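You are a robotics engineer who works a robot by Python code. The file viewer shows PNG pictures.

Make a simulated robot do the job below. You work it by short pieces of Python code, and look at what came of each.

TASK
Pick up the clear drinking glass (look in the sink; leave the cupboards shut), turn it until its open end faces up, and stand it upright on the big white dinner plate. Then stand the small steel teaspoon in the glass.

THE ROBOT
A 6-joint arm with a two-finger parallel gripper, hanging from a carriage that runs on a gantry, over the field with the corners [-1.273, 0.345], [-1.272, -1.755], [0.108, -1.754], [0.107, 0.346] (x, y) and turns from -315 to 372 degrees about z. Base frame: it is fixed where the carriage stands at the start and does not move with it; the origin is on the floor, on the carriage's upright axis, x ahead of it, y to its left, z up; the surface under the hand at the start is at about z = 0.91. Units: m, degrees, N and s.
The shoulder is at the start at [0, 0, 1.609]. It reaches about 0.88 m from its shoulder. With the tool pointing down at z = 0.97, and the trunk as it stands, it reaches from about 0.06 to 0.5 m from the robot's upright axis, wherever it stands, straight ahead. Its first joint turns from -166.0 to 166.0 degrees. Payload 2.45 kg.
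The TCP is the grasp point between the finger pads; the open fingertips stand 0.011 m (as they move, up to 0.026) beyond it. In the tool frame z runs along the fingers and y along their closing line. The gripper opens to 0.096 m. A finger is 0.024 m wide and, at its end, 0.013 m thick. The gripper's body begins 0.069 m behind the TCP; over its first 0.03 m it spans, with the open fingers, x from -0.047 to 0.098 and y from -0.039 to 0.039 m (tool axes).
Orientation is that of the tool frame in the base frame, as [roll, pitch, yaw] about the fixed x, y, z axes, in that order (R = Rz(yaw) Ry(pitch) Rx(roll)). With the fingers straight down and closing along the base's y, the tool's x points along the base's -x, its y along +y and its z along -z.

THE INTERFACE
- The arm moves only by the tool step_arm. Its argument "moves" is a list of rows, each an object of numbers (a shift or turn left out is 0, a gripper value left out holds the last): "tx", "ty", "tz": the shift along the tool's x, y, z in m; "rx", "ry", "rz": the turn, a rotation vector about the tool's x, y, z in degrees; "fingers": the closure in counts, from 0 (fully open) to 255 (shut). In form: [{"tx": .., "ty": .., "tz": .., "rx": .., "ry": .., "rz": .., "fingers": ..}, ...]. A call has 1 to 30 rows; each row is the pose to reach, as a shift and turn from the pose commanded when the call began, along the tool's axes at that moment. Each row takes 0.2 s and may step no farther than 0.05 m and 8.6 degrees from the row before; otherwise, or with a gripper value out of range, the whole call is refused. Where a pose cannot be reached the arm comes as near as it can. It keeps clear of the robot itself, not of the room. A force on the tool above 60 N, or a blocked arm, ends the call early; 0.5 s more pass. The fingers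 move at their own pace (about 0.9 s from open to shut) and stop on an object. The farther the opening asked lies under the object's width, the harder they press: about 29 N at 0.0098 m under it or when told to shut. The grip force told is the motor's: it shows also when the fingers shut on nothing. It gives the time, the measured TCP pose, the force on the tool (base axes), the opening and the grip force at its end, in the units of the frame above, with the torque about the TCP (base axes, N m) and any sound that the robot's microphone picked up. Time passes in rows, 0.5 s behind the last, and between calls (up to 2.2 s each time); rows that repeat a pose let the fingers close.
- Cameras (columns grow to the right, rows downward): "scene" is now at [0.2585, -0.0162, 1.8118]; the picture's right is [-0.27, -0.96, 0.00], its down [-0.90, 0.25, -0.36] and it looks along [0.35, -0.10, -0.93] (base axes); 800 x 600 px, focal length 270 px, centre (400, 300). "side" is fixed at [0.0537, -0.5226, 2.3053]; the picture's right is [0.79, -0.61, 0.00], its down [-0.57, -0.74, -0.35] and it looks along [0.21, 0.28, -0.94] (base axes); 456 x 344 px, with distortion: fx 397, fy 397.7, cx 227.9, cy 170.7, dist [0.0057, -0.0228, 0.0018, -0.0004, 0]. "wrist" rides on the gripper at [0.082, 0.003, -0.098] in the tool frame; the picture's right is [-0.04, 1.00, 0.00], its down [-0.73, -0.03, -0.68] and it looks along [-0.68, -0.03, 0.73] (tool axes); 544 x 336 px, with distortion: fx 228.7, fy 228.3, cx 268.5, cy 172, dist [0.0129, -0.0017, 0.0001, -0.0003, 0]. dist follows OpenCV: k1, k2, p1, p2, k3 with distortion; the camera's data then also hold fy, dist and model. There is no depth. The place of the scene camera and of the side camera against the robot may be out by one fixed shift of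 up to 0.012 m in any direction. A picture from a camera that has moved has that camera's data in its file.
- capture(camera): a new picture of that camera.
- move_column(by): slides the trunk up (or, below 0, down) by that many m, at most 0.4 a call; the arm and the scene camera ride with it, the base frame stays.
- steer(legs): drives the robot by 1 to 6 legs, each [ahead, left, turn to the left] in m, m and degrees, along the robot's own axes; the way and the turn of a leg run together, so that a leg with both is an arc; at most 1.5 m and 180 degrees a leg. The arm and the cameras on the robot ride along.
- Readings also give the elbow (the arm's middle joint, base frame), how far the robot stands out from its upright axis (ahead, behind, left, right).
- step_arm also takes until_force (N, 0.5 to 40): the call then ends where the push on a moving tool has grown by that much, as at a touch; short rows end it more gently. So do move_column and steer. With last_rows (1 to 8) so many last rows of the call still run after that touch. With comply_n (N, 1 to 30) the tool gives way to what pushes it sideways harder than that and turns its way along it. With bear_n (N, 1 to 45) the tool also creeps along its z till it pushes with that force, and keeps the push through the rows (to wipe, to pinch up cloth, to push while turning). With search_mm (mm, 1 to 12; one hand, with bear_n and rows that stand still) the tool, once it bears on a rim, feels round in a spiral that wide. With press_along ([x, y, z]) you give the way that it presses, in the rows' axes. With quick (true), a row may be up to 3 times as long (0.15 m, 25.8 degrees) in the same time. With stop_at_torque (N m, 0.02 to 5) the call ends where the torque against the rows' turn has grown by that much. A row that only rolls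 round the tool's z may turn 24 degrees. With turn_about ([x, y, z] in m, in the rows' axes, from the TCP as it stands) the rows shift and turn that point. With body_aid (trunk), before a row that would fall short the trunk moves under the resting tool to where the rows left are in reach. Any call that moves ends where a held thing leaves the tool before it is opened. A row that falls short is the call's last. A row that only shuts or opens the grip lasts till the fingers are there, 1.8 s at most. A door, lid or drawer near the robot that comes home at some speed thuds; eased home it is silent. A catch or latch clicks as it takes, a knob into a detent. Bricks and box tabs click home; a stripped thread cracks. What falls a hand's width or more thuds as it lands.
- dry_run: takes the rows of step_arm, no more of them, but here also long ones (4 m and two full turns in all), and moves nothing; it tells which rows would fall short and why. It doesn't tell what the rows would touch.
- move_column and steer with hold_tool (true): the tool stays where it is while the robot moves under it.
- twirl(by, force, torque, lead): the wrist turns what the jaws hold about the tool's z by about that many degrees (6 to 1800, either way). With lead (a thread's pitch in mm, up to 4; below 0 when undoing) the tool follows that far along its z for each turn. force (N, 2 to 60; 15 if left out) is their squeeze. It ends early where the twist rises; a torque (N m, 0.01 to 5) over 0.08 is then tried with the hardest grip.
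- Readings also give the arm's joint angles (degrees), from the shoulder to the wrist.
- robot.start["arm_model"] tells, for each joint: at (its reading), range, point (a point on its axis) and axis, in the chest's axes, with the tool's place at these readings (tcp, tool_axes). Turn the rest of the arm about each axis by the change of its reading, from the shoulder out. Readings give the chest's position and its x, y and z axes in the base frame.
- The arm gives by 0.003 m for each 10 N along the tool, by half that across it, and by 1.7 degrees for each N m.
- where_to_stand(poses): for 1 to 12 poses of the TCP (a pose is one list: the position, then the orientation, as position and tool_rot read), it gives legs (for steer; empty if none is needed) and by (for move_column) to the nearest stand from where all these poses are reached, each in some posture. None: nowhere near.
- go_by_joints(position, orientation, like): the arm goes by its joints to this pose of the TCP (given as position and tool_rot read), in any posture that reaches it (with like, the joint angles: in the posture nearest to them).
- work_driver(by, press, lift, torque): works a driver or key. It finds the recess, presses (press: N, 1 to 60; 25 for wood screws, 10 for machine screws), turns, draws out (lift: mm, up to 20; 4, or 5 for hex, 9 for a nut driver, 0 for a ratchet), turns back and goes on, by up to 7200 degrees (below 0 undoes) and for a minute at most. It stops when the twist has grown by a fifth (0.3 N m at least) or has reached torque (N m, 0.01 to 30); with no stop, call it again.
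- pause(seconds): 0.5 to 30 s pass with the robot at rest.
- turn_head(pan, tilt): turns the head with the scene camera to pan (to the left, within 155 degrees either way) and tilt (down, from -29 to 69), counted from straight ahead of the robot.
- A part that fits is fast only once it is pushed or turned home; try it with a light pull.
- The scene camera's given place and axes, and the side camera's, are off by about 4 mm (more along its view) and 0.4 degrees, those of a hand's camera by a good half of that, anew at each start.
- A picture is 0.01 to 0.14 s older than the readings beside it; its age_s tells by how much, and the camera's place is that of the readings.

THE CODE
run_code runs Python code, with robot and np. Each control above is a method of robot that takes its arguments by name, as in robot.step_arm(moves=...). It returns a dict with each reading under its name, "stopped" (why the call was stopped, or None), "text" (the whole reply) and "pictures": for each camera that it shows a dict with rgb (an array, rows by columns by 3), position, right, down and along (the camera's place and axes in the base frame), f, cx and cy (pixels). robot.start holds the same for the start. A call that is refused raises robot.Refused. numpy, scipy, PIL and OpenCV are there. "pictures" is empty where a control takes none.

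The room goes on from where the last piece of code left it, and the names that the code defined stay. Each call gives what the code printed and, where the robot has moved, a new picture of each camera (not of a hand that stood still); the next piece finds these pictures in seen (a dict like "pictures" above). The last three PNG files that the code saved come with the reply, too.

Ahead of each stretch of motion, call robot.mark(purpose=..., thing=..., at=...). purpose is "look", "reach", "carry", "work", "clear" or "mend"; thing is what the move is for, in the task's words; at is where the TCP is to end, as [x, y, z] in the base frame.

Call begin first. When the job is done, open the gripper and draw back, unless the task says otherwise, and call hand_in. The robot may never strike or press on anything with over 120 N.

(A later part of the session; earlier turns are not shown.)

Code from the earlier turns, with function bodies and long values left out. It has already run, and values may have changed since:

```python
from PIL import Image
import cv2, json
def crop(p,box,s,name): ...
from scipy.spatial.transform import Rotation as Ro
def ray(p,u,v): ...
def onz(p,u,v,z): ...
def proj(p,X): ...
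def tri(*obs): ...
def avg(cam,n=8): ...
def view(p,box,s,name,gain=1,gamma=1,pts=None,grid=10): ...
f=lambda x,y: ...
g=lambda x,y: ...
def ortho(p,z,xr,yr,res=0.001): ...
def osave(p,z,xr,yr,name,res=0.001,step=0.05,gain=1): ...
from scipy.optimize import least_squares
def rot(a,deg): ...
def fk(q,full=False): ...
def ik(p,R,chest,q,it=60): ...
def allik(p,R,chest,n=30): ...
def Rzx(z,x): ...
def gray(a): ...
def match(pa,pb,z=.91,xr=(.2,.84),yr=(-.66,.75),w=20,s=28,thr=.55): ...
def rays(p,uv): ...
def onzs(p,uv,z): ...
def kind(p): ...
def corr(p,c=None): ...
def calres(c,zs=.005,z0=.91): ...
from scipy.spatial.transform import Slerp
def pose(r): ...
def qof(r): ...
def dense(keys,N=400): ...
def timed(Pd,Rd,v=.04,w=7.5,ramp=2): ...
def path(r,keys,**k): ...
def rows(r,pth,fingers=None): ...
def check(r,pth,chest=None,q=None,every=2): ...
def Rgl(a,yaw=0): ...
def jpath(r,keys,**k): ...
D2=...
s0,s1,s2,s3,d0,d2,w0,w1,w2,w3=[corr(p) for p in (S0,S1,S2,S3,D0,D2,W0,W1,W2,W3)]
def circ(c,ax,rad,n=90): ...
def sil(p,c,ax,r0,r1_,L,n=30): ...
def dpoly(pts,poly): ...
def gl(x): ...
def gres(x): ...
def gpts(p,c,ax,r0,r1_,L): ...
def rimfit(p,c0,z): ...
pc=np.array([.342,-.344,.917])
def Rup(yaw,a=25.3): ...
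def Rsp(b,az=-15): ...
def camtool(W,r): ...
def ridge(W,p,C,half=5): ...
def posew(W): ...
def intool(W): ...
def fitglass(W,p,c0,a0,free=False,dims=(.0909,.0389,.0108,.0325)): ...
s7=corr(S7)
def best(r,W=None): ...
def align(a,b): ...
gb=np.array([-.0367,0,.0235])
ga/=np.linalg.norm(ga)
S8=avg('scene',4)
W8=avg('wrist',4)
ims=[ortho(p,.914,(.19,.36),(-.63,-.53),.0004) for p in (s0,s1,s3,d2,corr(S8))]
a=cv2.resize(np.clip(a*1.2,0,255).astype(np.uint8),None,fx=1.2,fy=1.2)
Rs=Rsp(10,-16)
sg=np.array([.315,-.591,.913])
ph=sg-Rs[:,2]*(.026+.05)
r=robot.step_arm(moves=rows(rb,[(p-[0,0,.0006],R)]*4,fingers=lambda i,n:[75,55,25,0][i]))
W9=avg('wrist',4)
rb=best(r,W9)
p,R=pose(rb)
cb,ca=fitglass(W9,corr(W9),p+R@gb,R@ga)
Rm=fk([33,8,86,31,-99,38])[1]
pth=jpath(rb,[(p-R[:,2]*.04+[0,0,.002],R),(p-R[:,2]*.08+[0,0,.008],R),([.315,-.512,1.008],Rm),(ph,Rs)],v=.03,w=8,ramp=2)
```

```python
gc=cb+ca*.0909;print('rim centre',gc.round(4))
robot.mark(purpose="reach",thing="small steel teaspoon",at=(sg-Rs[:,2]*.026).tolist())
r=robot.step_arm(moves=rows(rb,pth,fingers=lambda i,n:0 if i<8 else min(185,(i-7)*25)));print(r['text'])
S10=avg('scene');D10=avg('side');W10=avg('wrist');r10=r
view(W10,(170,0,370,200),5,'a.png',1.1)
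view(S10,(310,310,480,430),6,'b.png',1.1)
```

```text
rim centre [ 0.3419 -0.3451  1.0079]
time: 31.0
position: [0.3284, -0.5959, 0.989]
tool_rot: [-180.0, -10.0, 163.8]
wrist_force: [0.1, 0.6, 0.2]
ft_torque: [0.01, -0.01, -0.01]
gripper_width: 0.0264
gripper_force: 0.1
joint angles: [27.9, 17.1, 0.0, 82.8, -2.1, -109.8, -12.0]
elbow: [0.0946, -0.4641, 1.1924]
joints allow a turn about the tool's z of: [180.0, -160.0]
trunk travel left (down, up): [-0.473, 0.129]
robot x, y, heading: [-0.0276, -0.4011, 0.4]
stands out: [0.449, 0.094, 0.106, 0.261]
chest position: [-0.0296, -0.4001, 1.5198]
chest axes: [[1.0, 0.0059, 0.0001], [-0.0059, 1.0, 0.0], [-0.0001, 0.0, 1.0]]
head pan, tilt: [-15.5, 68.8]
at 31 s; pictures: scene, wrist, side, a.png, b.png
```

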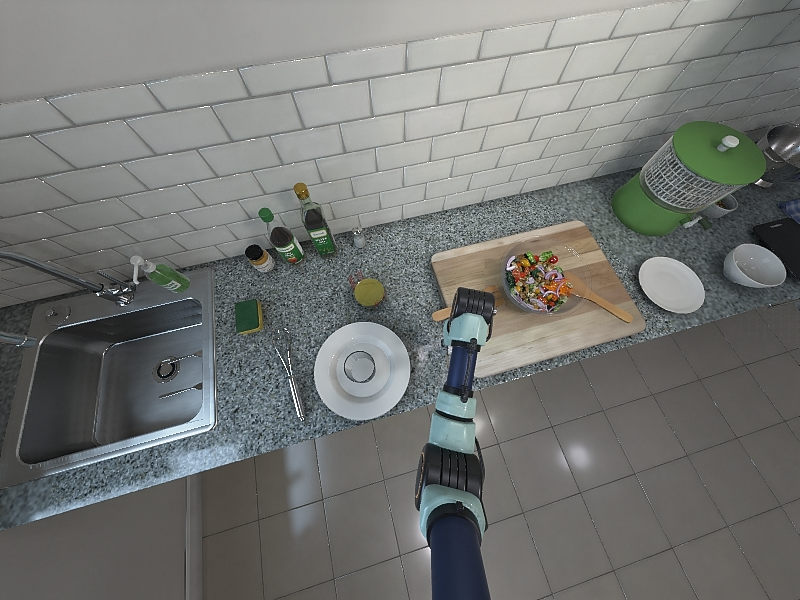

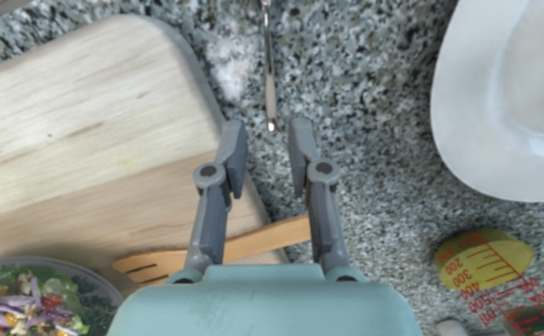

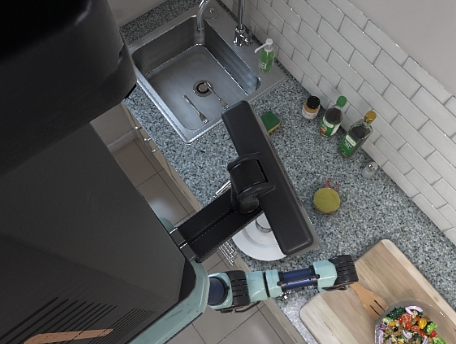

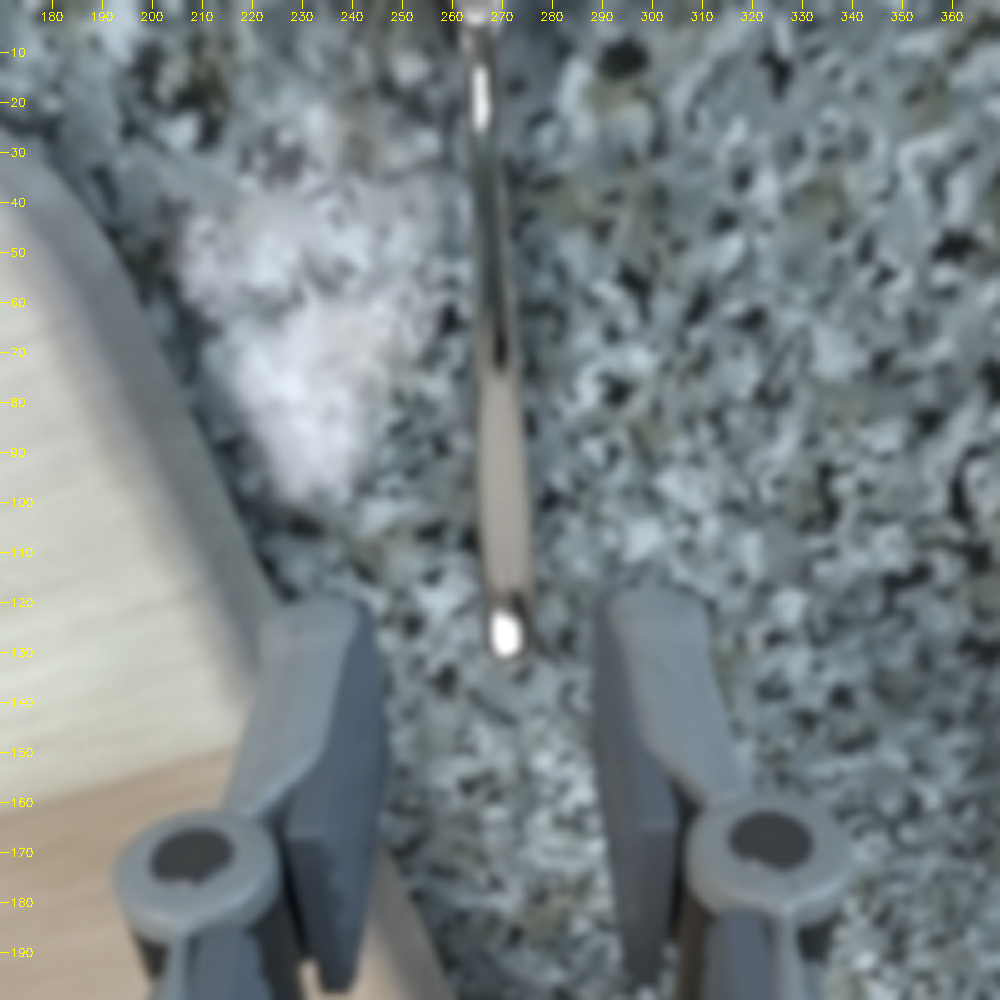

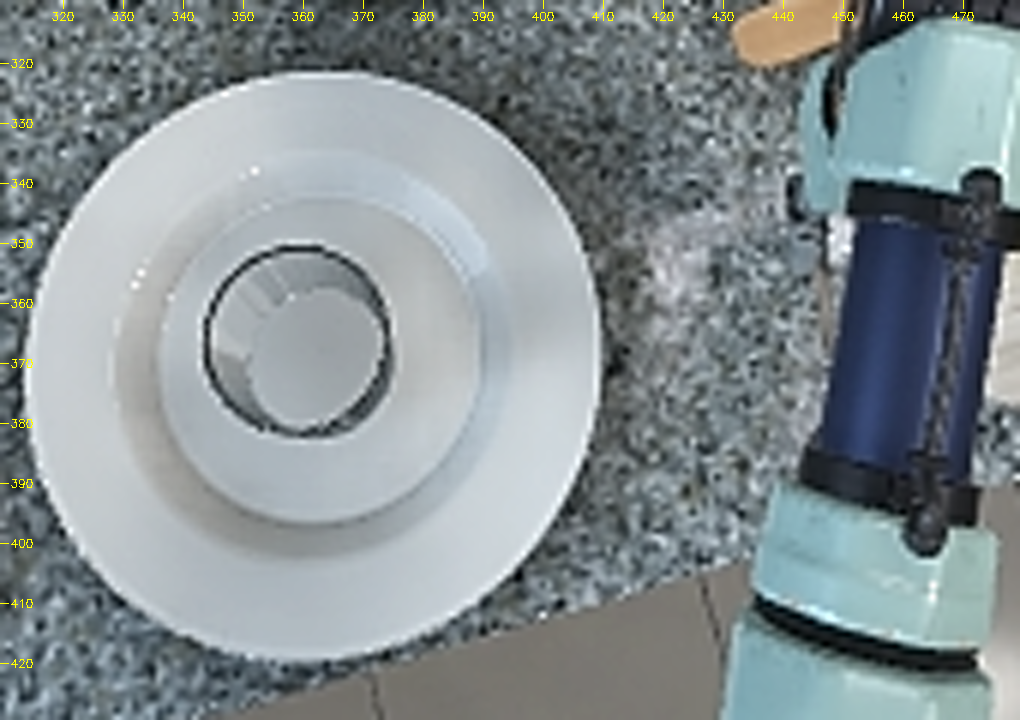

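```python
w10=corr(W10);s10=corr(S10);rb=best(r,W10);p,R=pose(rb);print(p,posew(W10)[0])
pw,Rw=posew(W10)
for (u,v,z) in [(271.3,132,.912),(270.3,100,.916),(268.3,60,.921),(265.8,18,.925)]:
    X=onz(w10,u,v,z);print(X.round(4),(Rw.T@(X-pw)).round(4))
print('width',np.linalg.norm(onz(w10,265,100,.916)-onz(w10,275.7,100,.916)))
print('end',tri((s0,554.3,329.3),(d0,312.3,282.3),(w10,271.3,132)),'neck',tri((s0,562.3,354.8),(d0,289,291.8),(w10,265.8,16)))
wt=intool(W10)
def onplane(pp_,u,v,k,val):
    o,d=ray(pp_,u,v);return (o+d*(val-o[k])/d[k]).round(4)
print('tips',onplane(wt,240,119.5,0,.011),onplane(wt,292,117.5,0,.011),onplane(wt,247.5,146,0,-.011),onplane(wt,288,145,0,-.011))
for L_,R_ in [((116.5,198),(419,191)),((150,183),(382,176)),((208,170.5),(323.7,167.3))]: print('pins',onplane(wt,*L_,0,.0175),onplane(wt,*R_,0,.0175))
for L_,R_ in [((165,223),(374,219)),((189,209.5),(347,206)),((237,198),(298,196))]: print('pad heel',onplane(wt,*L_,0,-.011),onplane(wt,*R_,0,-.011))
m=match(w10,corr(D2),xr=(.19,.6),yr=(-.68,-.4),s=12);print(len(m))
if len(m):
    print(np.median(onzs(w10,m[:,:2],.91)-onzs(corr(D2),m[:,2:],.91),0))
mm=ridge(S10,s10,circ(gc,[0,0,1],.0389),2.5);XY=onzs(s10,mm,1.008)[:,:2]
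print('glass by scene',least_squares(lambda x:np.linalg.norm(XY-x[:2],axis=1)-x[2],[.34,-.34,.04]).x.round(4))
```

```text
[ 0.32739017 -0.59495093  0.98958138] [ 0.32694637 -0.59446761  0.98948619]
[ 0.3421 -0.5977  0.912 ] [-0.0288  0.0011  0.0736]
[ 0.314  -0.5892  0.916 ] [0.0007 0.0014 0.0748]
[ 0.2854 -0.5812  0.921 ] [0.0309 0.0012 0.0751]
[ 0.2615 -0.5748  0.925 ] [0.056  0.0007 0.0755]
width 0.00863133143125712
end (array([ 0.3393, -0.5973,  0.9124]), [0.0016, 0.0015, 0.0025]) neck (array([ 0.2559, -0.5742,  0.9216]), [0.0031, 0.0017, 0.0045])
tips [ 0.011  -0.0174  0.0277] [0.011  0.0151 0.0276] [-0.011  -0.0152  0.0294] [-0.011   0.013   0.0289]
pins [ 0.0175 -0.059  -0.0409] [ 0.0175  0.0572 -0.0419]
pins [ 0.0175 -0.0487 -0.0331] [ 0.0175  0.0467 -0.0333]
pins [ 0.0175 -0.0256 -0.0265] [ 0.0175  0.0245 -0.0269]
pad heel [-0.011  -0.0525 -0.0332] [-0.011   0.0508 -0.0341]
pad heel [-0.011  -0.0424 -0.0251] [-0.011   0.04   -0.0257]
pad heel [-0.011  -0.0177 -0.0181] [-0.011   0.0156 -0.018 ]
45
[ 0.00466303 -0.00038666 -0.        ]
glass by scene [ 0.3401 -0.3452  0.0384]
at 31 s; pictures: none, as the robot has not moved
```

```python
Rs=R;pt=p+R@[-.003,.002,0];pt=pt+R[:,2]*((.938-pt[2])/R[2,2]);print(pt)
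robot.mark(purpose="reach",thing="small steel teaspoon",at=pt.tolist())
r=robot.step_arm(moves=rows(rb,path(rb,[(pt+[0,0,.008],Rs)],v=.015,ramp=2)));print(r['stopped'],r['position'],r['wrist_force'])
if r['stopped'] is None and r['wrist_force'][2]<2:
    p,R=pose(r)
    r=robot.step_arm(moves=rows(r,[(p-[0,0,.0013*i],R) for i in range(1,12)]),until_force=2.5);print(r['text'])
W11=avg('wrist',6);r11=r;print(pose(best(r,W11))[0])
view(W11,(170,0,370,200),5,'a.png',1.1)
```

```text
[ 0.32205605 -0.59131743  0.938     ]
None [0.3229, -0.5914, 0.9486] [-1.0, -0.3, 6.8]
[ 0.32257954 -0.59168238  0.94850087]
at 33 s; pictures: scene, wrist, side, a.png
```

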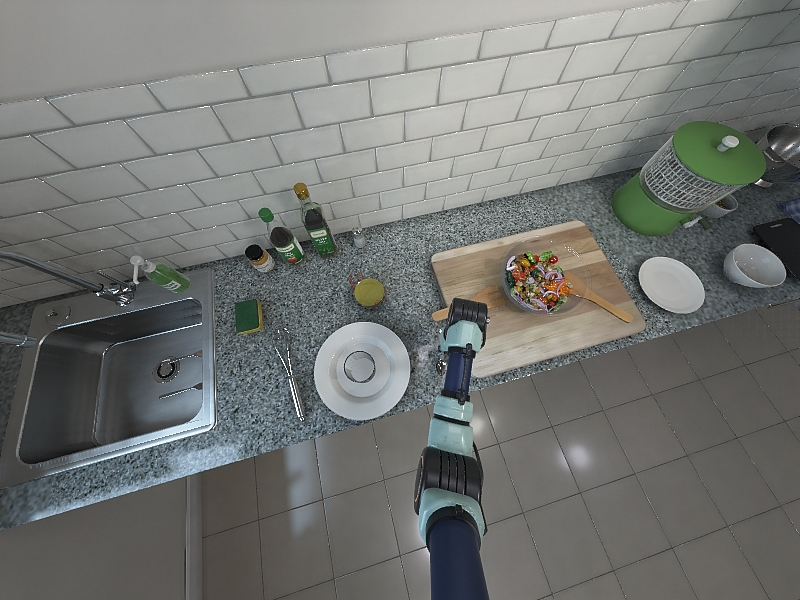

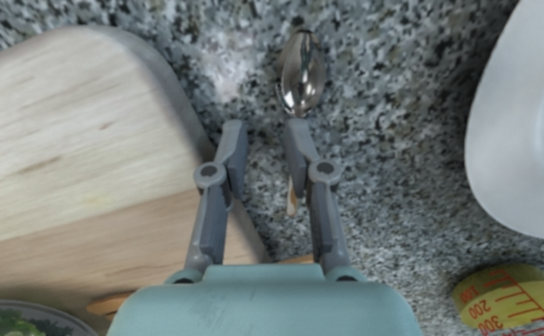

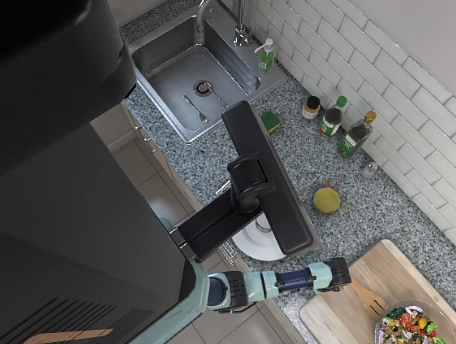

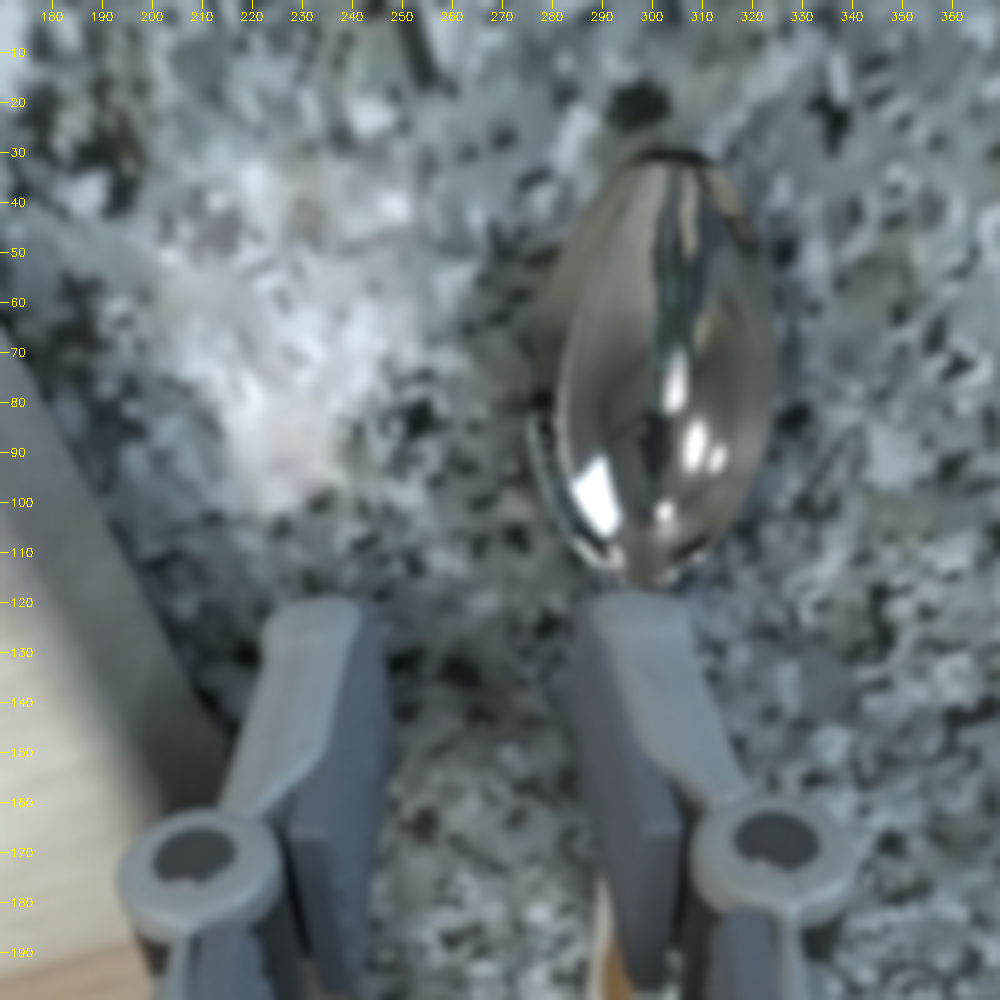

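```python
S11=avg('scene');D11=avg('side');w11=corr(W11);pw,Rw=posew(W11)
for n,(u,v,z) in dict(tip=(304.5,29.5,.926),bowl=(302.5,75,.92),neck=(298.7,116,.923),end=(291,216,.912)).items():
    X=onz(w11,u,v,z);print(n,X.round(4),(Rw.T@(X-pw)).round(4))
view(W11,(240,130,340,250),8,'a.png',1.2)
view(S11,(400,300,490,420),8,'b.png',1.2)
Image.fromarray(np.clip(np.abs(S11['rgb'].astype(int)-S10['rgb'])*4,0,255).astype(np.uint8)).save('c.png')
print(r['text'])
```

```text
tip [ 0.2687 -0.5544  0.926 ] [0.0571 0.0205 0.0324]
bowl [ 0.2902 -0.5601  0.92  ] [0.0342 0.0211 0.0344]
neck [ 0.3119 -0.5683  0.923 ] [0.0119 0.0193 0.0274]
end [ 0.4022 -0.5977  0.912 ] [-0.0835  0.0162  0.0218]
time: 32.5
position: [0.3229, -0.5914, 0.9486]
tool_rot: [179.9, -9.9, 163.8]
wrist_force: [-1.0, -0.3, 6.8]
ft_torque: [0.11, -0.04, 0.07]
gripper_width: 0.0264
gripper_force: 0.0
joint angles: [27.9, 16.1, 0.0, 76.6, -1.9, -102.4, -11.7]
elbow: [0.0881, -0.4625, 1.1894]
joints allow a turn about the tool's z of: [180.0, -160.0]
trunk travel left (down, up): [-0.473, 0.129]
robot x, y, heading: [-0.0276, -0.4011, 0.4]
stands out: [0.444, 0.094, 0.106, 0.258]
chest position: [-0.0297, -0.4003, 1.52]
chest axes: [[1.0, 0.0059, 0.0], [-0.0059, 1.0, -0.0002], [0.0, 0.0002, 1.0]]
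head pan, tilt: [-15.5, 68.8]
at 33 s; pictures: a.png, b.png, c.png
```

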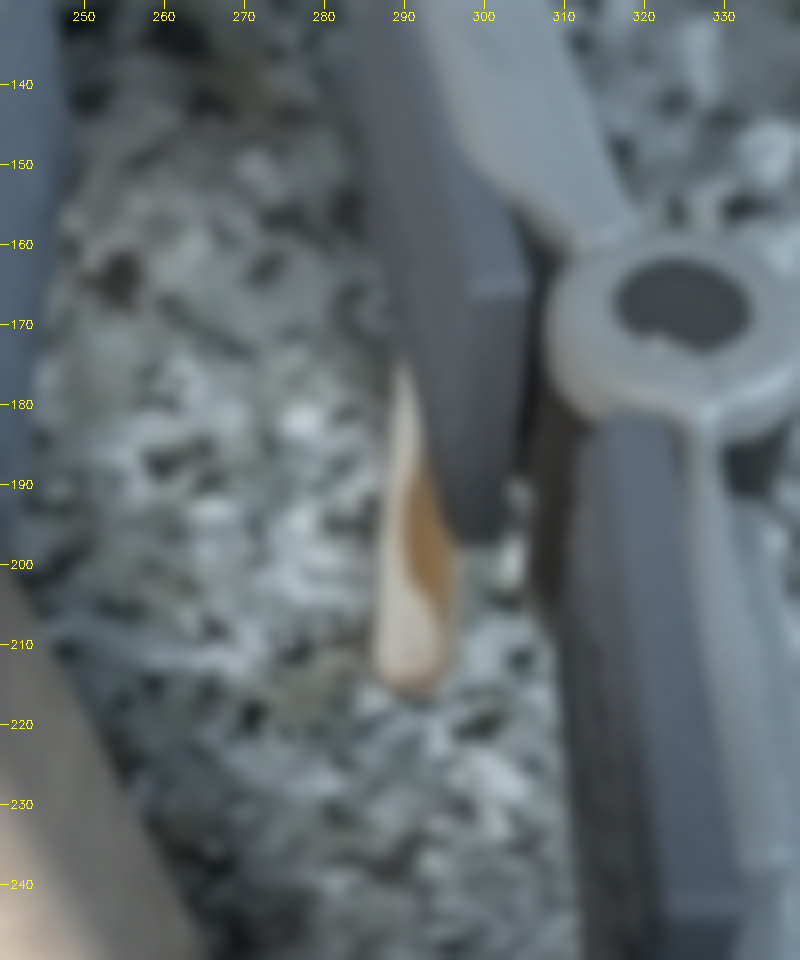

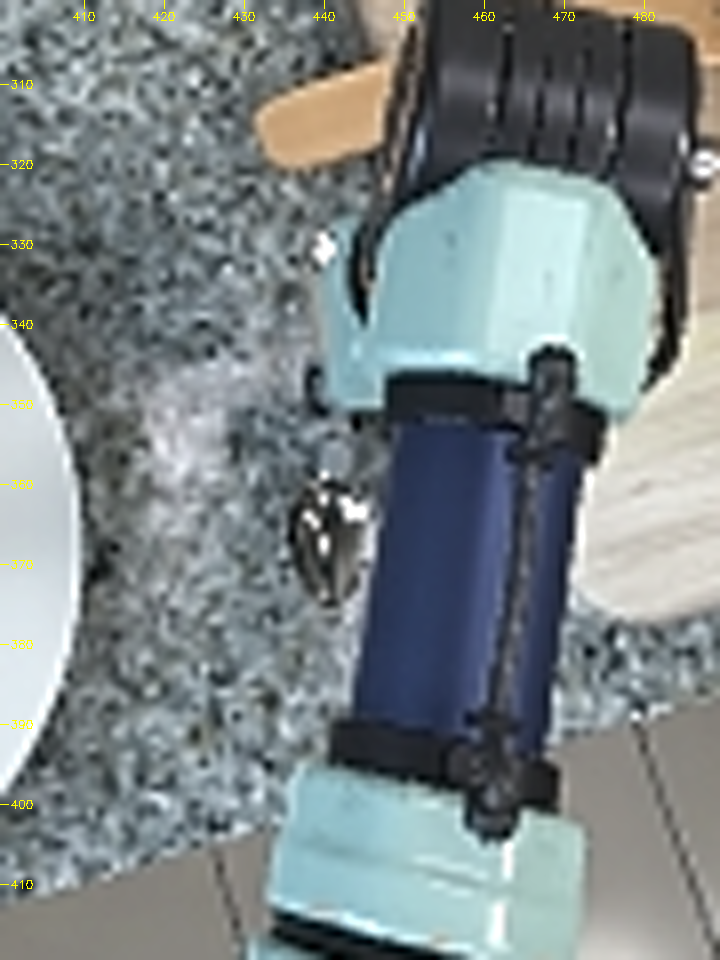

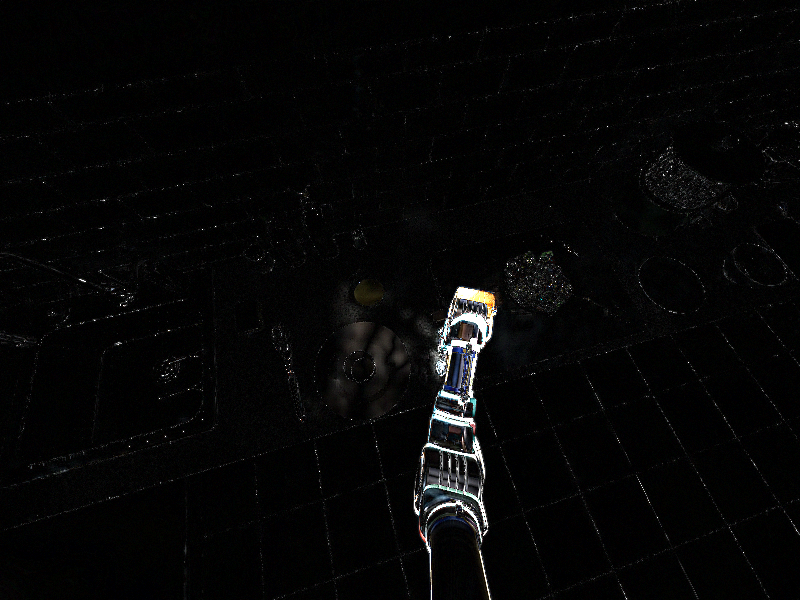

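```python
print('server edge',[onz(w10,u,v,z).round(3) for z in (.945,.955) for u,v in [(308,215),(228,238)]],[onz(w11,u,v,.947).round(3) for u,v in [(312,254),(280,261)]])
rb=best(r,W11);p,R=pose(rb)
dirh=np.array([.4022-.2687,-.5977+.5544,0]);dirh/=np.linalg.norm(dirh);az=np.degrees(np.arctan2(dirh[1],dirh[0]))
Rs=Rsp(8,az);sg=np.array([.4022,-.5977,.912])-dirh*.027+Rs[:,1]*.001;pt=sg-Rs[:,2]*.026;print(az,pt)
pth=path(rb,[(p+[.003,0,.014],R),((p+pt)/2*[1,1,0]+[0,0,.968],Rsp(9,(az-16.2)/2)),(pt+[0,0,.016],Rs)],v=.015,ramp=2)
robot.mark(purpose="mend",thing="small steel teaspoon",at=(pt+[0,0,.016]).tolist())
r=robot.step_arm(moves=rows(rb,pth));print(r['text'])
W12=avg('wrist',6);S12=avg('scene',4);r12=r;print(pose(best(r,W12))[0])
view(W12,(170,0,370,240),4,'a.png',1.1)
```

```text
server edge [array([ 0.418, -0.587,  0.945]), array([ 0.424, -0.671,  0.945]), array([ 0.409, -0.586,  0.955]), array([ 0.414, -0.664,  0.955])] [array([ 0.413, -0.587,  0.947]), array([ 0.413, -0.613,  0.947])]
-17.97018928641019 [ 0.38026764 -0.58953507  0.93774697]
time: 34.6
position: [0.3798, -0.5894, 0.9513]
tool_rot: [-179.9, -8.3, 161.9]
wrist_force: [-0.1, 0.5, -0.3]
ft_torque: [0.0, -0.02, -0.01]
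gripper_width: 0.0264
gripper_force: 0.0
joint angles: [24.7, 24.3, 0.0, 64.9, -1.0, -97.6, -6.3]
elbow: [0.1362, -0.4731, 1.211]
joints allow a turn about the tool's z of: [170.0, -160.0]
trunk travel left (down, up): [-0.473, 0.129]
robot x, y, heading: [-0.0276, -0.4011, 0.4]
stands out: [0.493, 0.094, 0.106, 0.253]
chest position: [-0.0297, -0.4001, 1.5198]
chest axes: [[1.0, 0.0059, 0.0], [-0.0059, 1.0, 0.0], [0.0, 0.0, 1.0]]
head pan, tilt: [-15.5, 68.8]
[ 0.37882192 -0.58853101  0.95118448]
at 35 s; pictures: scene, wrist, side, a.png
```

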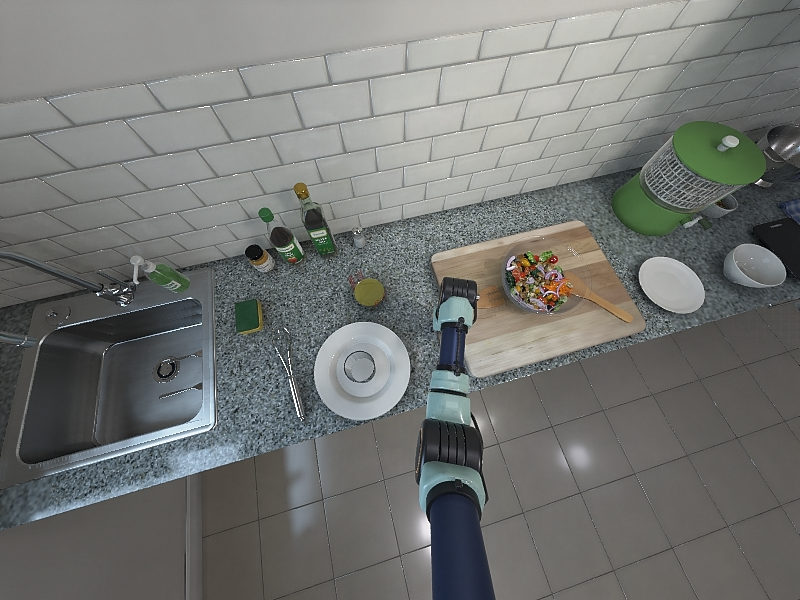

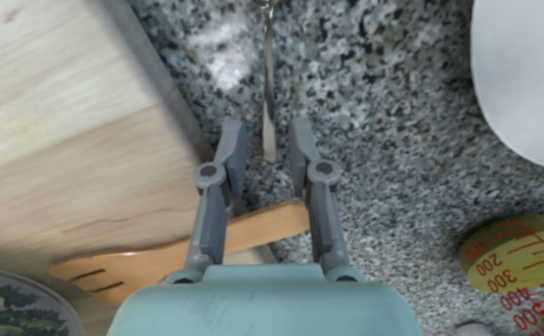

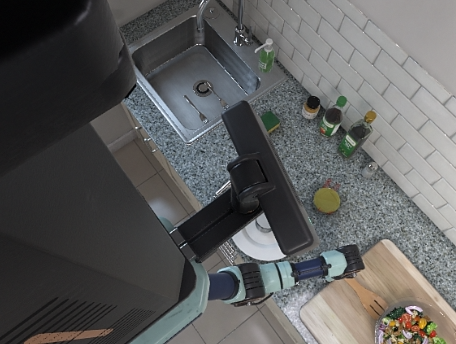

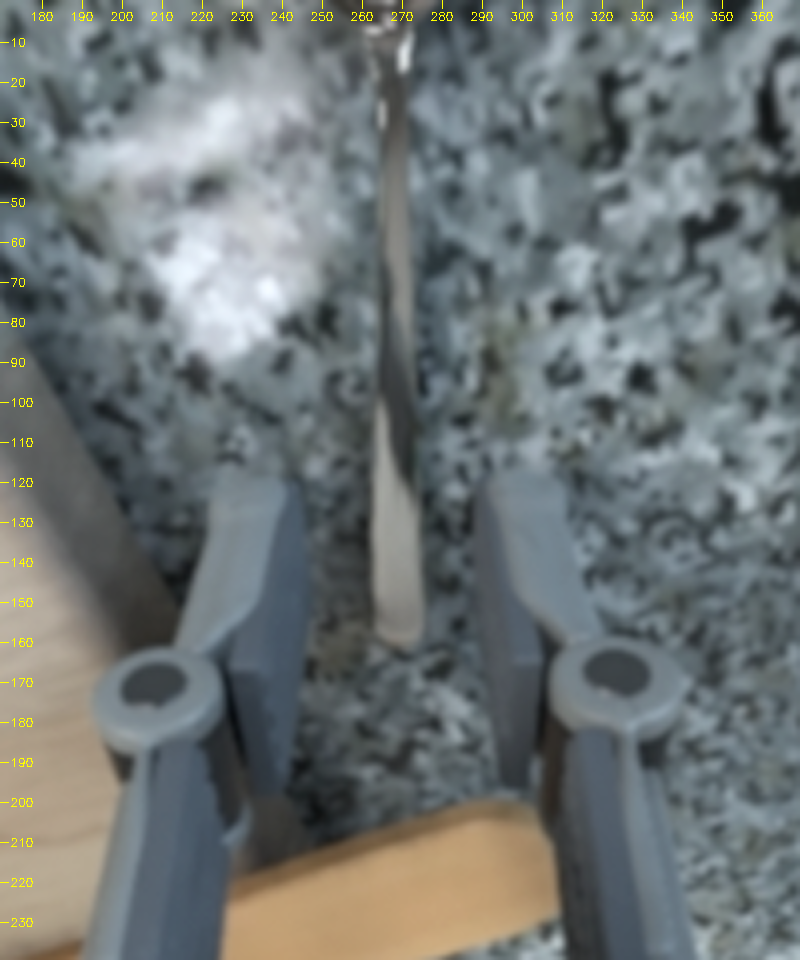

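```python
w12=corr(W12);pw,Rw=posew(W12)
for n,(u,v,z) in dict(neck=(267.5,25,.924),mid=(268.5,115,.916),end=(269.3,161.5,.912),server=(295,199,.945)).items():
    X=onz(w12,u,v,z);print(n,X.round(4),(Rw.T@(X-pw)).round(4))
p,R=pose(r)
robot.mark(purpose="reach",thing="small steel teaspoon",at=[float(p[0]),float(p[1]),.938])
r=robot.step_arm(moves=rows(r,[(p-[0,0,.0015*i],R) for i in range(1,14)]),until_force=2.5);print(r['text'])
W13=avg('wrist',6);r13=r;print(pose(best(r,W13))[0])
view(W13,(170,0,370,240),4,'a.png',1.1)
```

```text
neck [ 0.3184 -0.5659  0.924 ] [0.0593 0.0021 0.0357]
mid [ 0.3654 -0.5831  0.916 ] [0.0086 0.0004 0.0363]
end [ 0.4018 -0.5962  0.912 ] [-0.0302 -0.0008  0.0345]
server [ 0.4165 -0.5831  0.945 ] [-0.0352  0.0163  0.0004]
time: 37.3
position: [0.3802, -0.5886, 0.9381]
tool_rot: [-179.9, -8.2, 161.9]
wrist_force: [-0.5, -0.3, -0.9]
ft_torque: [0.04, -0.01, 0.01]
gripper_width: 0.0264
gripper_force: 0.1
joint angles: [24.7, 24.9, 0.0, 61.4, -1.0, -94.6, -6.2]
elbow: [0.1377, -0.4742, 1.2114]
joints allow a turn about the tool's z of: [170.0, -160.0]
trunk travel left (down, up): [-0.473, 0.129]
robot x, y, heading: [-0.0276, -0.4011, 0.4]
stands out: [0.493, 0.094, 0.106, 0.253]
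chest position: [-0.0296, -0.4001, 1.5198]
chest axes: [[1.0, 0.0059, 0.0], [-0.0059, 1.0, 0.0], [0.0, 0.0, 1.0]]
head pan, tilt: [-15.5, 68.8]
stopped in row 11: the force on the tool changed by as much as was asked; the commanded pose now lies on the row's line, as far along as the tool got
[ 0.38034625 -0.58894795  0.93796917]
at 37 s; pictures: scene, wrist, side, a.png
```

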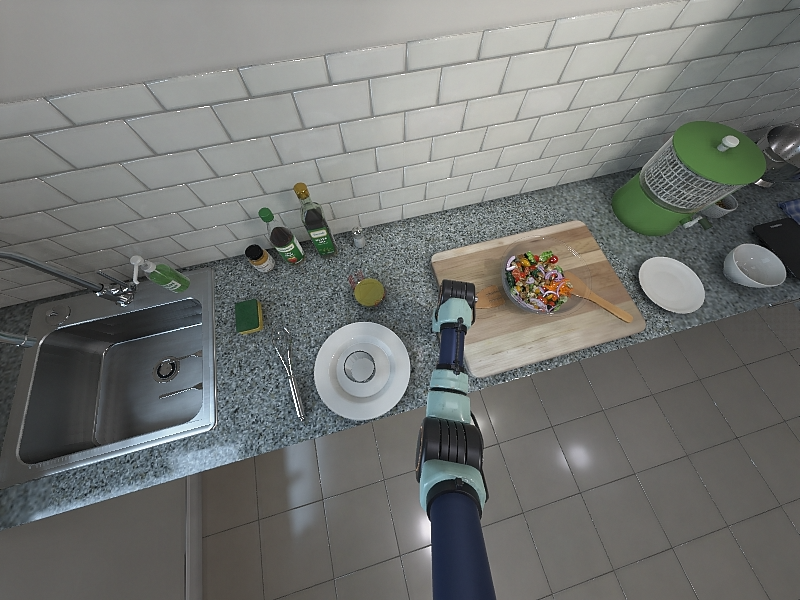

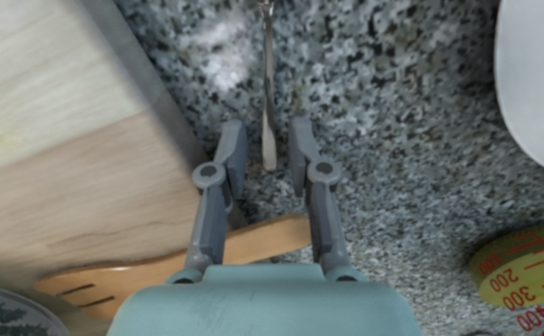

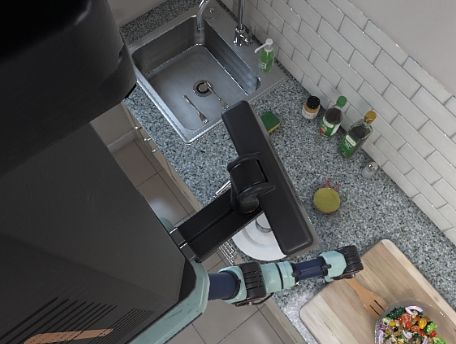

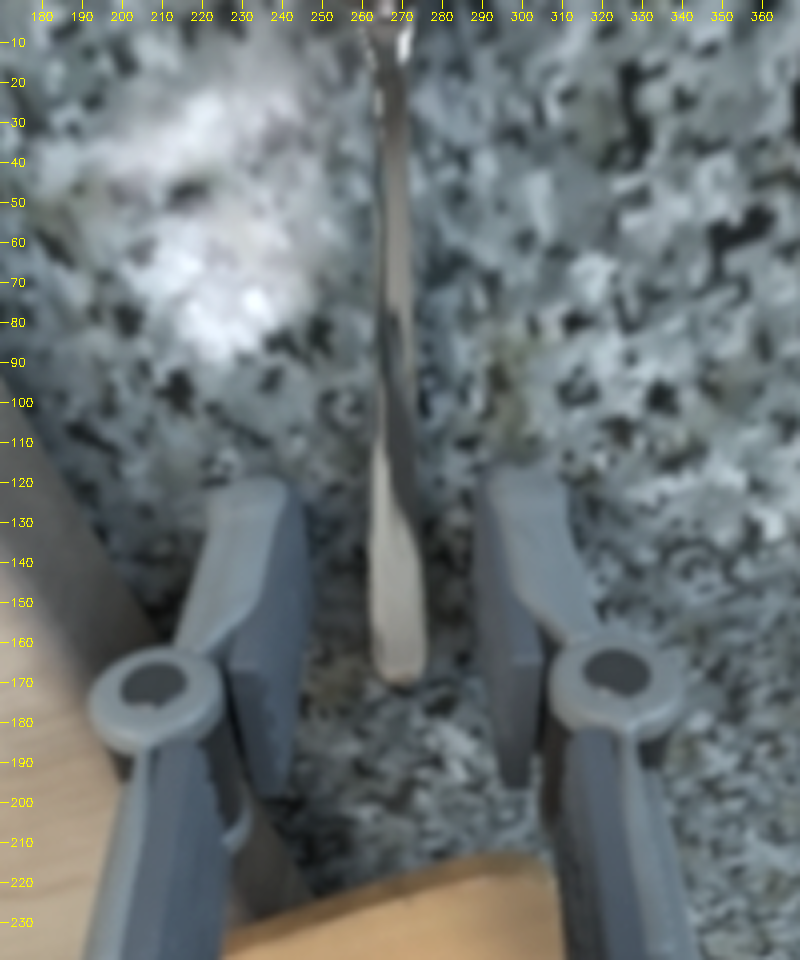

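```python
robot.mark(purpose="reach",thing="small steel teaspoon",at=r['position'])
r=robot.step_arm(moves=[{'fingers':210},{'fingers':232},{'fingers':255}]);print(r['text'])
W14=avg('wrist',6);r14=r;D14=avg('side',4)
view(W14,(170,0,370,240),4,'a.png',1.1)
rb=best(r,W14);p,R=pose(rb)
SPw=np.array([[.2687,-.5544,.926],[.289,-.561,.911],[.318,-.570,.923],[.365,-.585,.916],[.4018,-.597,.912]])
SPt=(SPw-p)@R;print(SPt.round(4))
```

```text
time: 38.5
position: [0.3802, -0.5886, 0.9381]
tool_rot: [-179.9, -8.2, 161.9]
wrist_force: [-0.4, 0.3, 0.1]
mean force: [0.23, 0.06, -0.02]
ft_torque: [0.04, 0.02, -0.02]
gripper_width: 0.0084
gripper_force: 27.3
joint angles: [24.7, 24.9, 0.0, 61.4, -1.0, -94.6, -6.3]
elbow: [0.1377, -0.4742, 1.2114]
joints allow a turn about the tool's z of: [170.0, -160.0]
trunk travel left (down, up): [-0.473, 0.129]
robot x, y, heading: [-0.0276, -0.4011, 0.4]
stands out: [0.493, 0.094, 0.106, 0.253]
chest position: [-0.0297, -0.4001, 1.5198]
chest axes: [[1.0, 0.0059, 0.0], [-0.0059, 1.0, 0.0], [0.0, 0.0, 1.0]]
head pan, tilt: [-15.5, 68.8]
[[ 0.1139 -0.0018  0.0287]
 [ 0.0906 -0.0018  0.0404]
 [ 0.0623 -0.0013  0.0242]
 [ 0.0124 -0.0009  0.024 ]
 [-0.0264 -0.0009  0.0224]]
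at 39 s; pictures: scene, wrist, side, a.png
```

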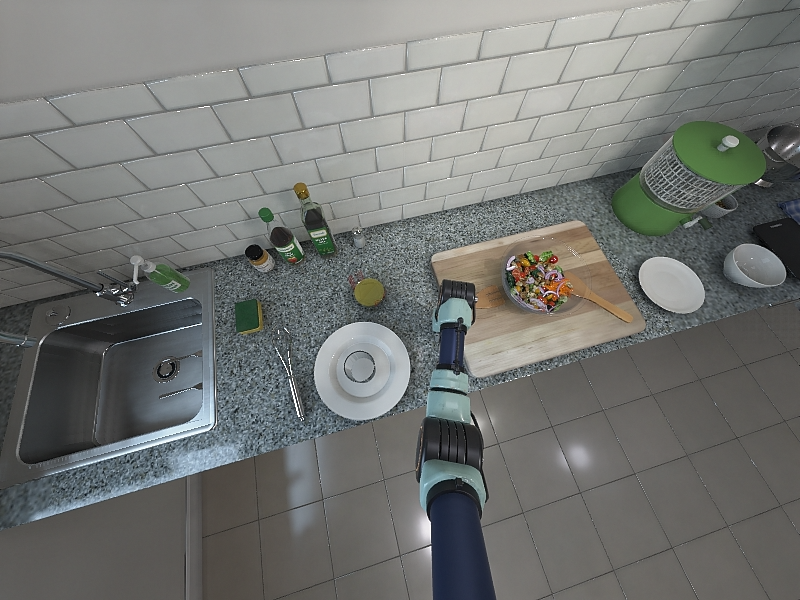

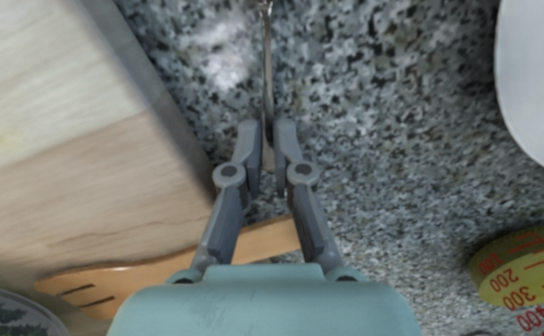

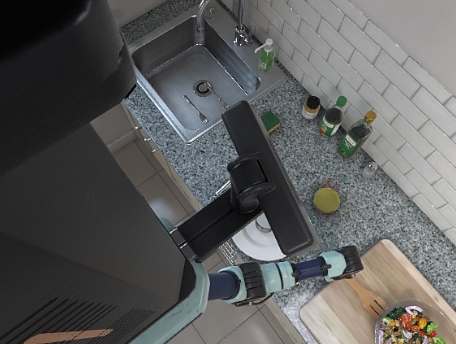

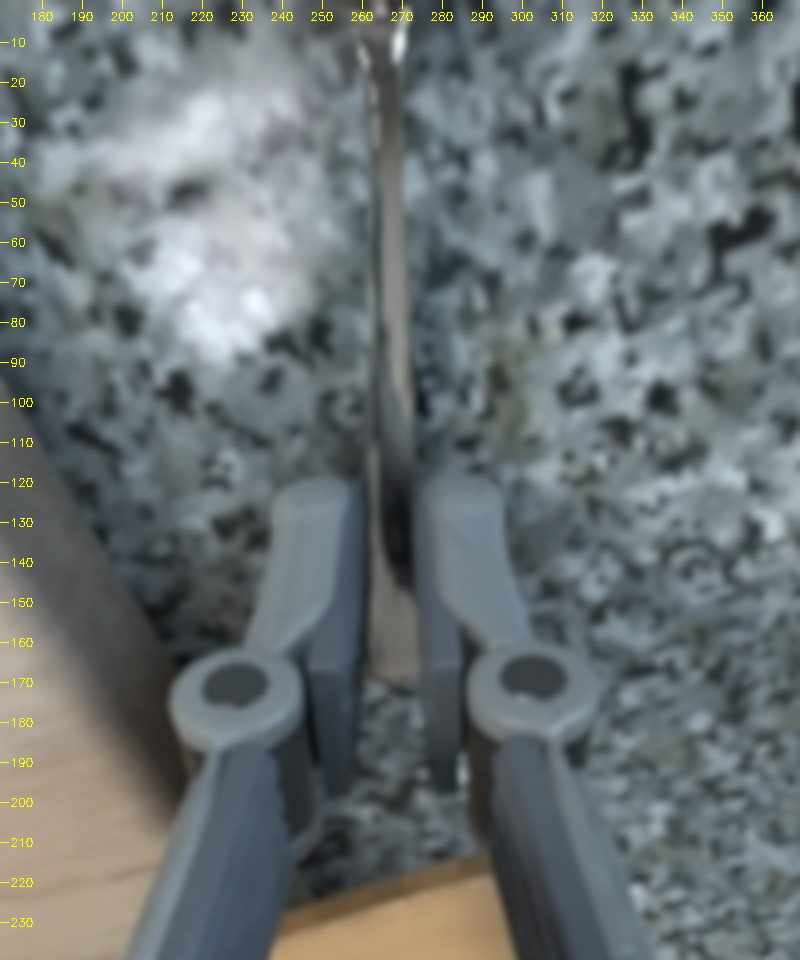

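```python
gc=np.array([.341,-.3448,1.008]);tipT=np.array([.114,-.001,.0287])
Ri=Rsp(-68,0);tipF=np.array([gc[0]+.004,gc[1],.928]);pi_=tipF-Ri@tipT;print(pi_)
def attip(t,R): return (np.array(t)-R@tipT,R)
keys=[(p+[-.003,0,.025],R),attip([.285,-.525,.975],Rsp(-18,-14)),attip([.325,-.425,1.03],Rsp(-55,-4)),attip([tipF[0],tipF[1],1.028],Ri)]
pth=path(rb,keys,v=.025,w=6.5,ramp=3);check(rb,pth,every=3)
for p_,R_ in pth:
    t_=p_+R_@tipT;print(np.linalg.norm(t_[:2]-gc[:2]).round(3),t_[2].round(3),(p_+R_@[.1,0,-.085])[2].round(3),end=' | ')
mv=rows(rb,pth);print(robot.dry_run(moves=mv+rows(rb,[(pi_,Ri)]))['text'])
```

```text
[ 0.36109498 -0.3438      1.04445017]
0 [ 0.379 -0.589  0.944] q [ 24.  25.  63.  -1. -96.  -6.] err 0.0000 elb [ 0.13 -0.47  1.21] wr [ 0.41  -0.599  1.163] cam [ 0.316 -0.568  1.053]
3 [ 0.379 -0.581  0.996] q [  24.   19.   81.   -0. -103.   -6.] err 0.0000 elb [ 0.11 -0.46  1.2 ] wr [ 0.388 -0.583  1.217] cam [ 0.305 -0.558  1.097]
6 [ 0.382 -0.552  1.033] q [ 21.   7. 104.   2. -94.  -6.] err 0.0000 elb [ 0.04 -0.43  1.17] wr [ 0.322 -0.536  1.246] cam [ 0.279 -0.525  1.104]
9 [ 0.378 -0.508  1.089] q [ 17.  -4. 121.   5. -85.  -6.] err 0.0000 elb [-0.02 -0.4   1.16] wr [ 0.257 -0.489  1.274] cam [ 0.257 -0.487  1.126]
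12 [ 0.37  -0.451  1.133] q [  9. -14. 132.   3. -68.  -3.] err 0.0000 elb [-0.08 -0.39  1.17] wr [ 0.202 -0.436  1.277] cam [ 0.242 -0.439  1.135]
15 [ 0.363 -0.38   1.144] q [ -8. -22. 132. -11. -47.  12.] err 0.0000 elb [-0.13 -0.41  1.18] wr [ 0.166 -0.374  1.245] cam [ 0.239 -0.377  1.115]
18 [ 0.361 -0.344  1.144] q [-17. -24. 129. -24. -41.  25.] err 0.0000 elb [-0.13 -0.43  1.18] wr [ 0.156 -0.344  1.227] cam [ 0.24  -0.344  1.105]
0.221 0.932 1.042 | 0.222 0.944 1.055 | 0.221 0.961 1.072 | 0.216 0.972 1.085 | 0.209 0.973 1.087 | 0.201 0.972 1.086 | 0.192 0.973 1.086 | 0.18 0.981 1.092 | 0.168 0.992 1.098 | 0.155 1.002 1.105 | 0.14 1.013 1.11 | 0.124 1.021 1.113 | 0.105 1.028 1.112 | 0.083 1.03 1.107 | 0.06 1.029 1.1 | 0.036 1.029 1.093 | 0.018 1.029 1.089 | 0.007 1.028 1.085 | 0.004 1.028 1.084 | every row is in reach
at 39 s; pictures: scene, wrist, side
```

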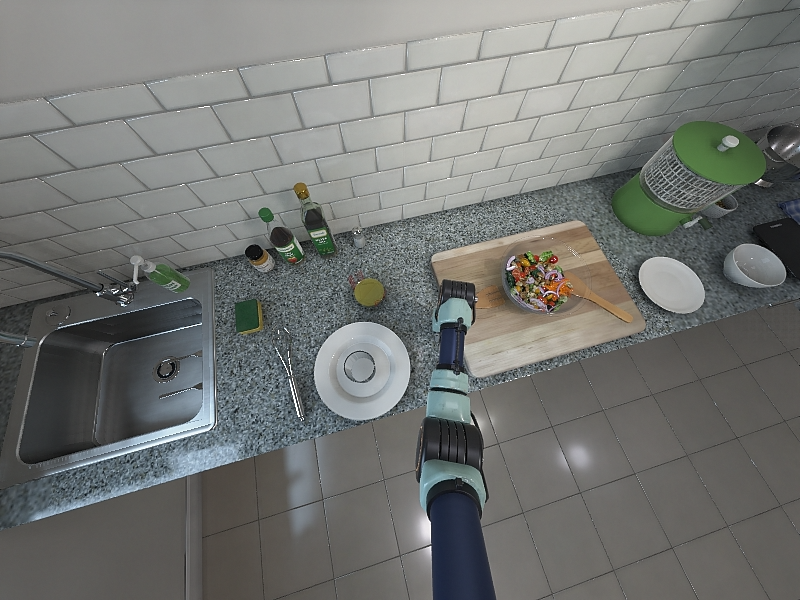

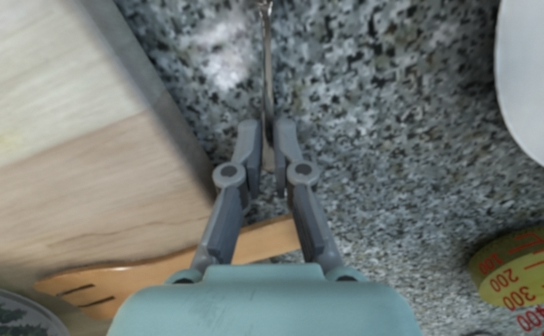

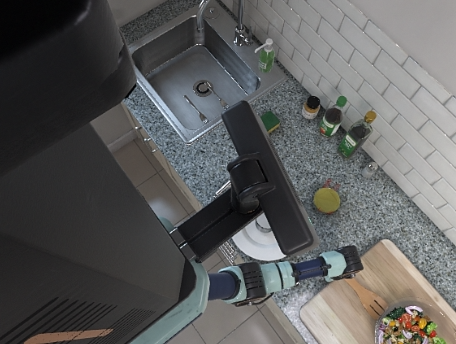

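```python
robot.mark(purpose="carry",thing="small steel teaspoon",at=pi_.tolist())
r=robot.step_arm(moves=mv);print(r['text'])
W15=avg('wrist',6);S15=avg('scene',6);r15=r;w15=corr(W15);s15=corr(S15);rb=best(r,W15);p,R=pose(rb);print(p)
GL=np.vstack([circ(gc,[0,0,1],.039,40),circ(gc-[0,0,.08],[0,0,1],.032,40)])
view(W15,(150,0,390,240),4,'a.png',1.1,pts=proj(w15,GL))
view(S15,(310,310,420,430),8,'b.png',1.1,pts=proj(s15,GL))
```

```text
time: 39.3
position: [0.3765, -0.5876, 0.9607]
tool_rot: [-179.4, -8.0, 161.9]
wrist_force: [0.1, 0.0, 0.2]
ft_torque: [-0.03, -0.01, 0.02]
gripper_width: 0.0
gripper_force: 23.7
joint angles: [24.5, 23.3, 0.0, 68.3, -1.5, -99.5, -6.2]
elbow: [0.1306, -0.4695, 1.2071]
joints allow a turn about the tool's z of: [170.0, -160.0]
trunk travel left (down, up): [-0.473, 0.129]
robot x, y, heading: [-0.0276, -0.4011, 0.4]
stands out: [0.489, 0.094, 0.106, 0.25]
chest position: [-0.0296, -0.4001, 1.5198]
chest axes: [[1.0, 0.0059, 0.0001], [-0.0059, 1.0, 0.0], [-0.0001, 0.0, 1.0]]
head pan, tilt: [-15.5, 68.8]
stopped in row 3: the held thing left the tool; the commanded pose is now the measured one
[ 0.37670732 -0.58806282  0.96082163]
at 39 s; pictures: scene, wrist, side, a.png, b.png
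```

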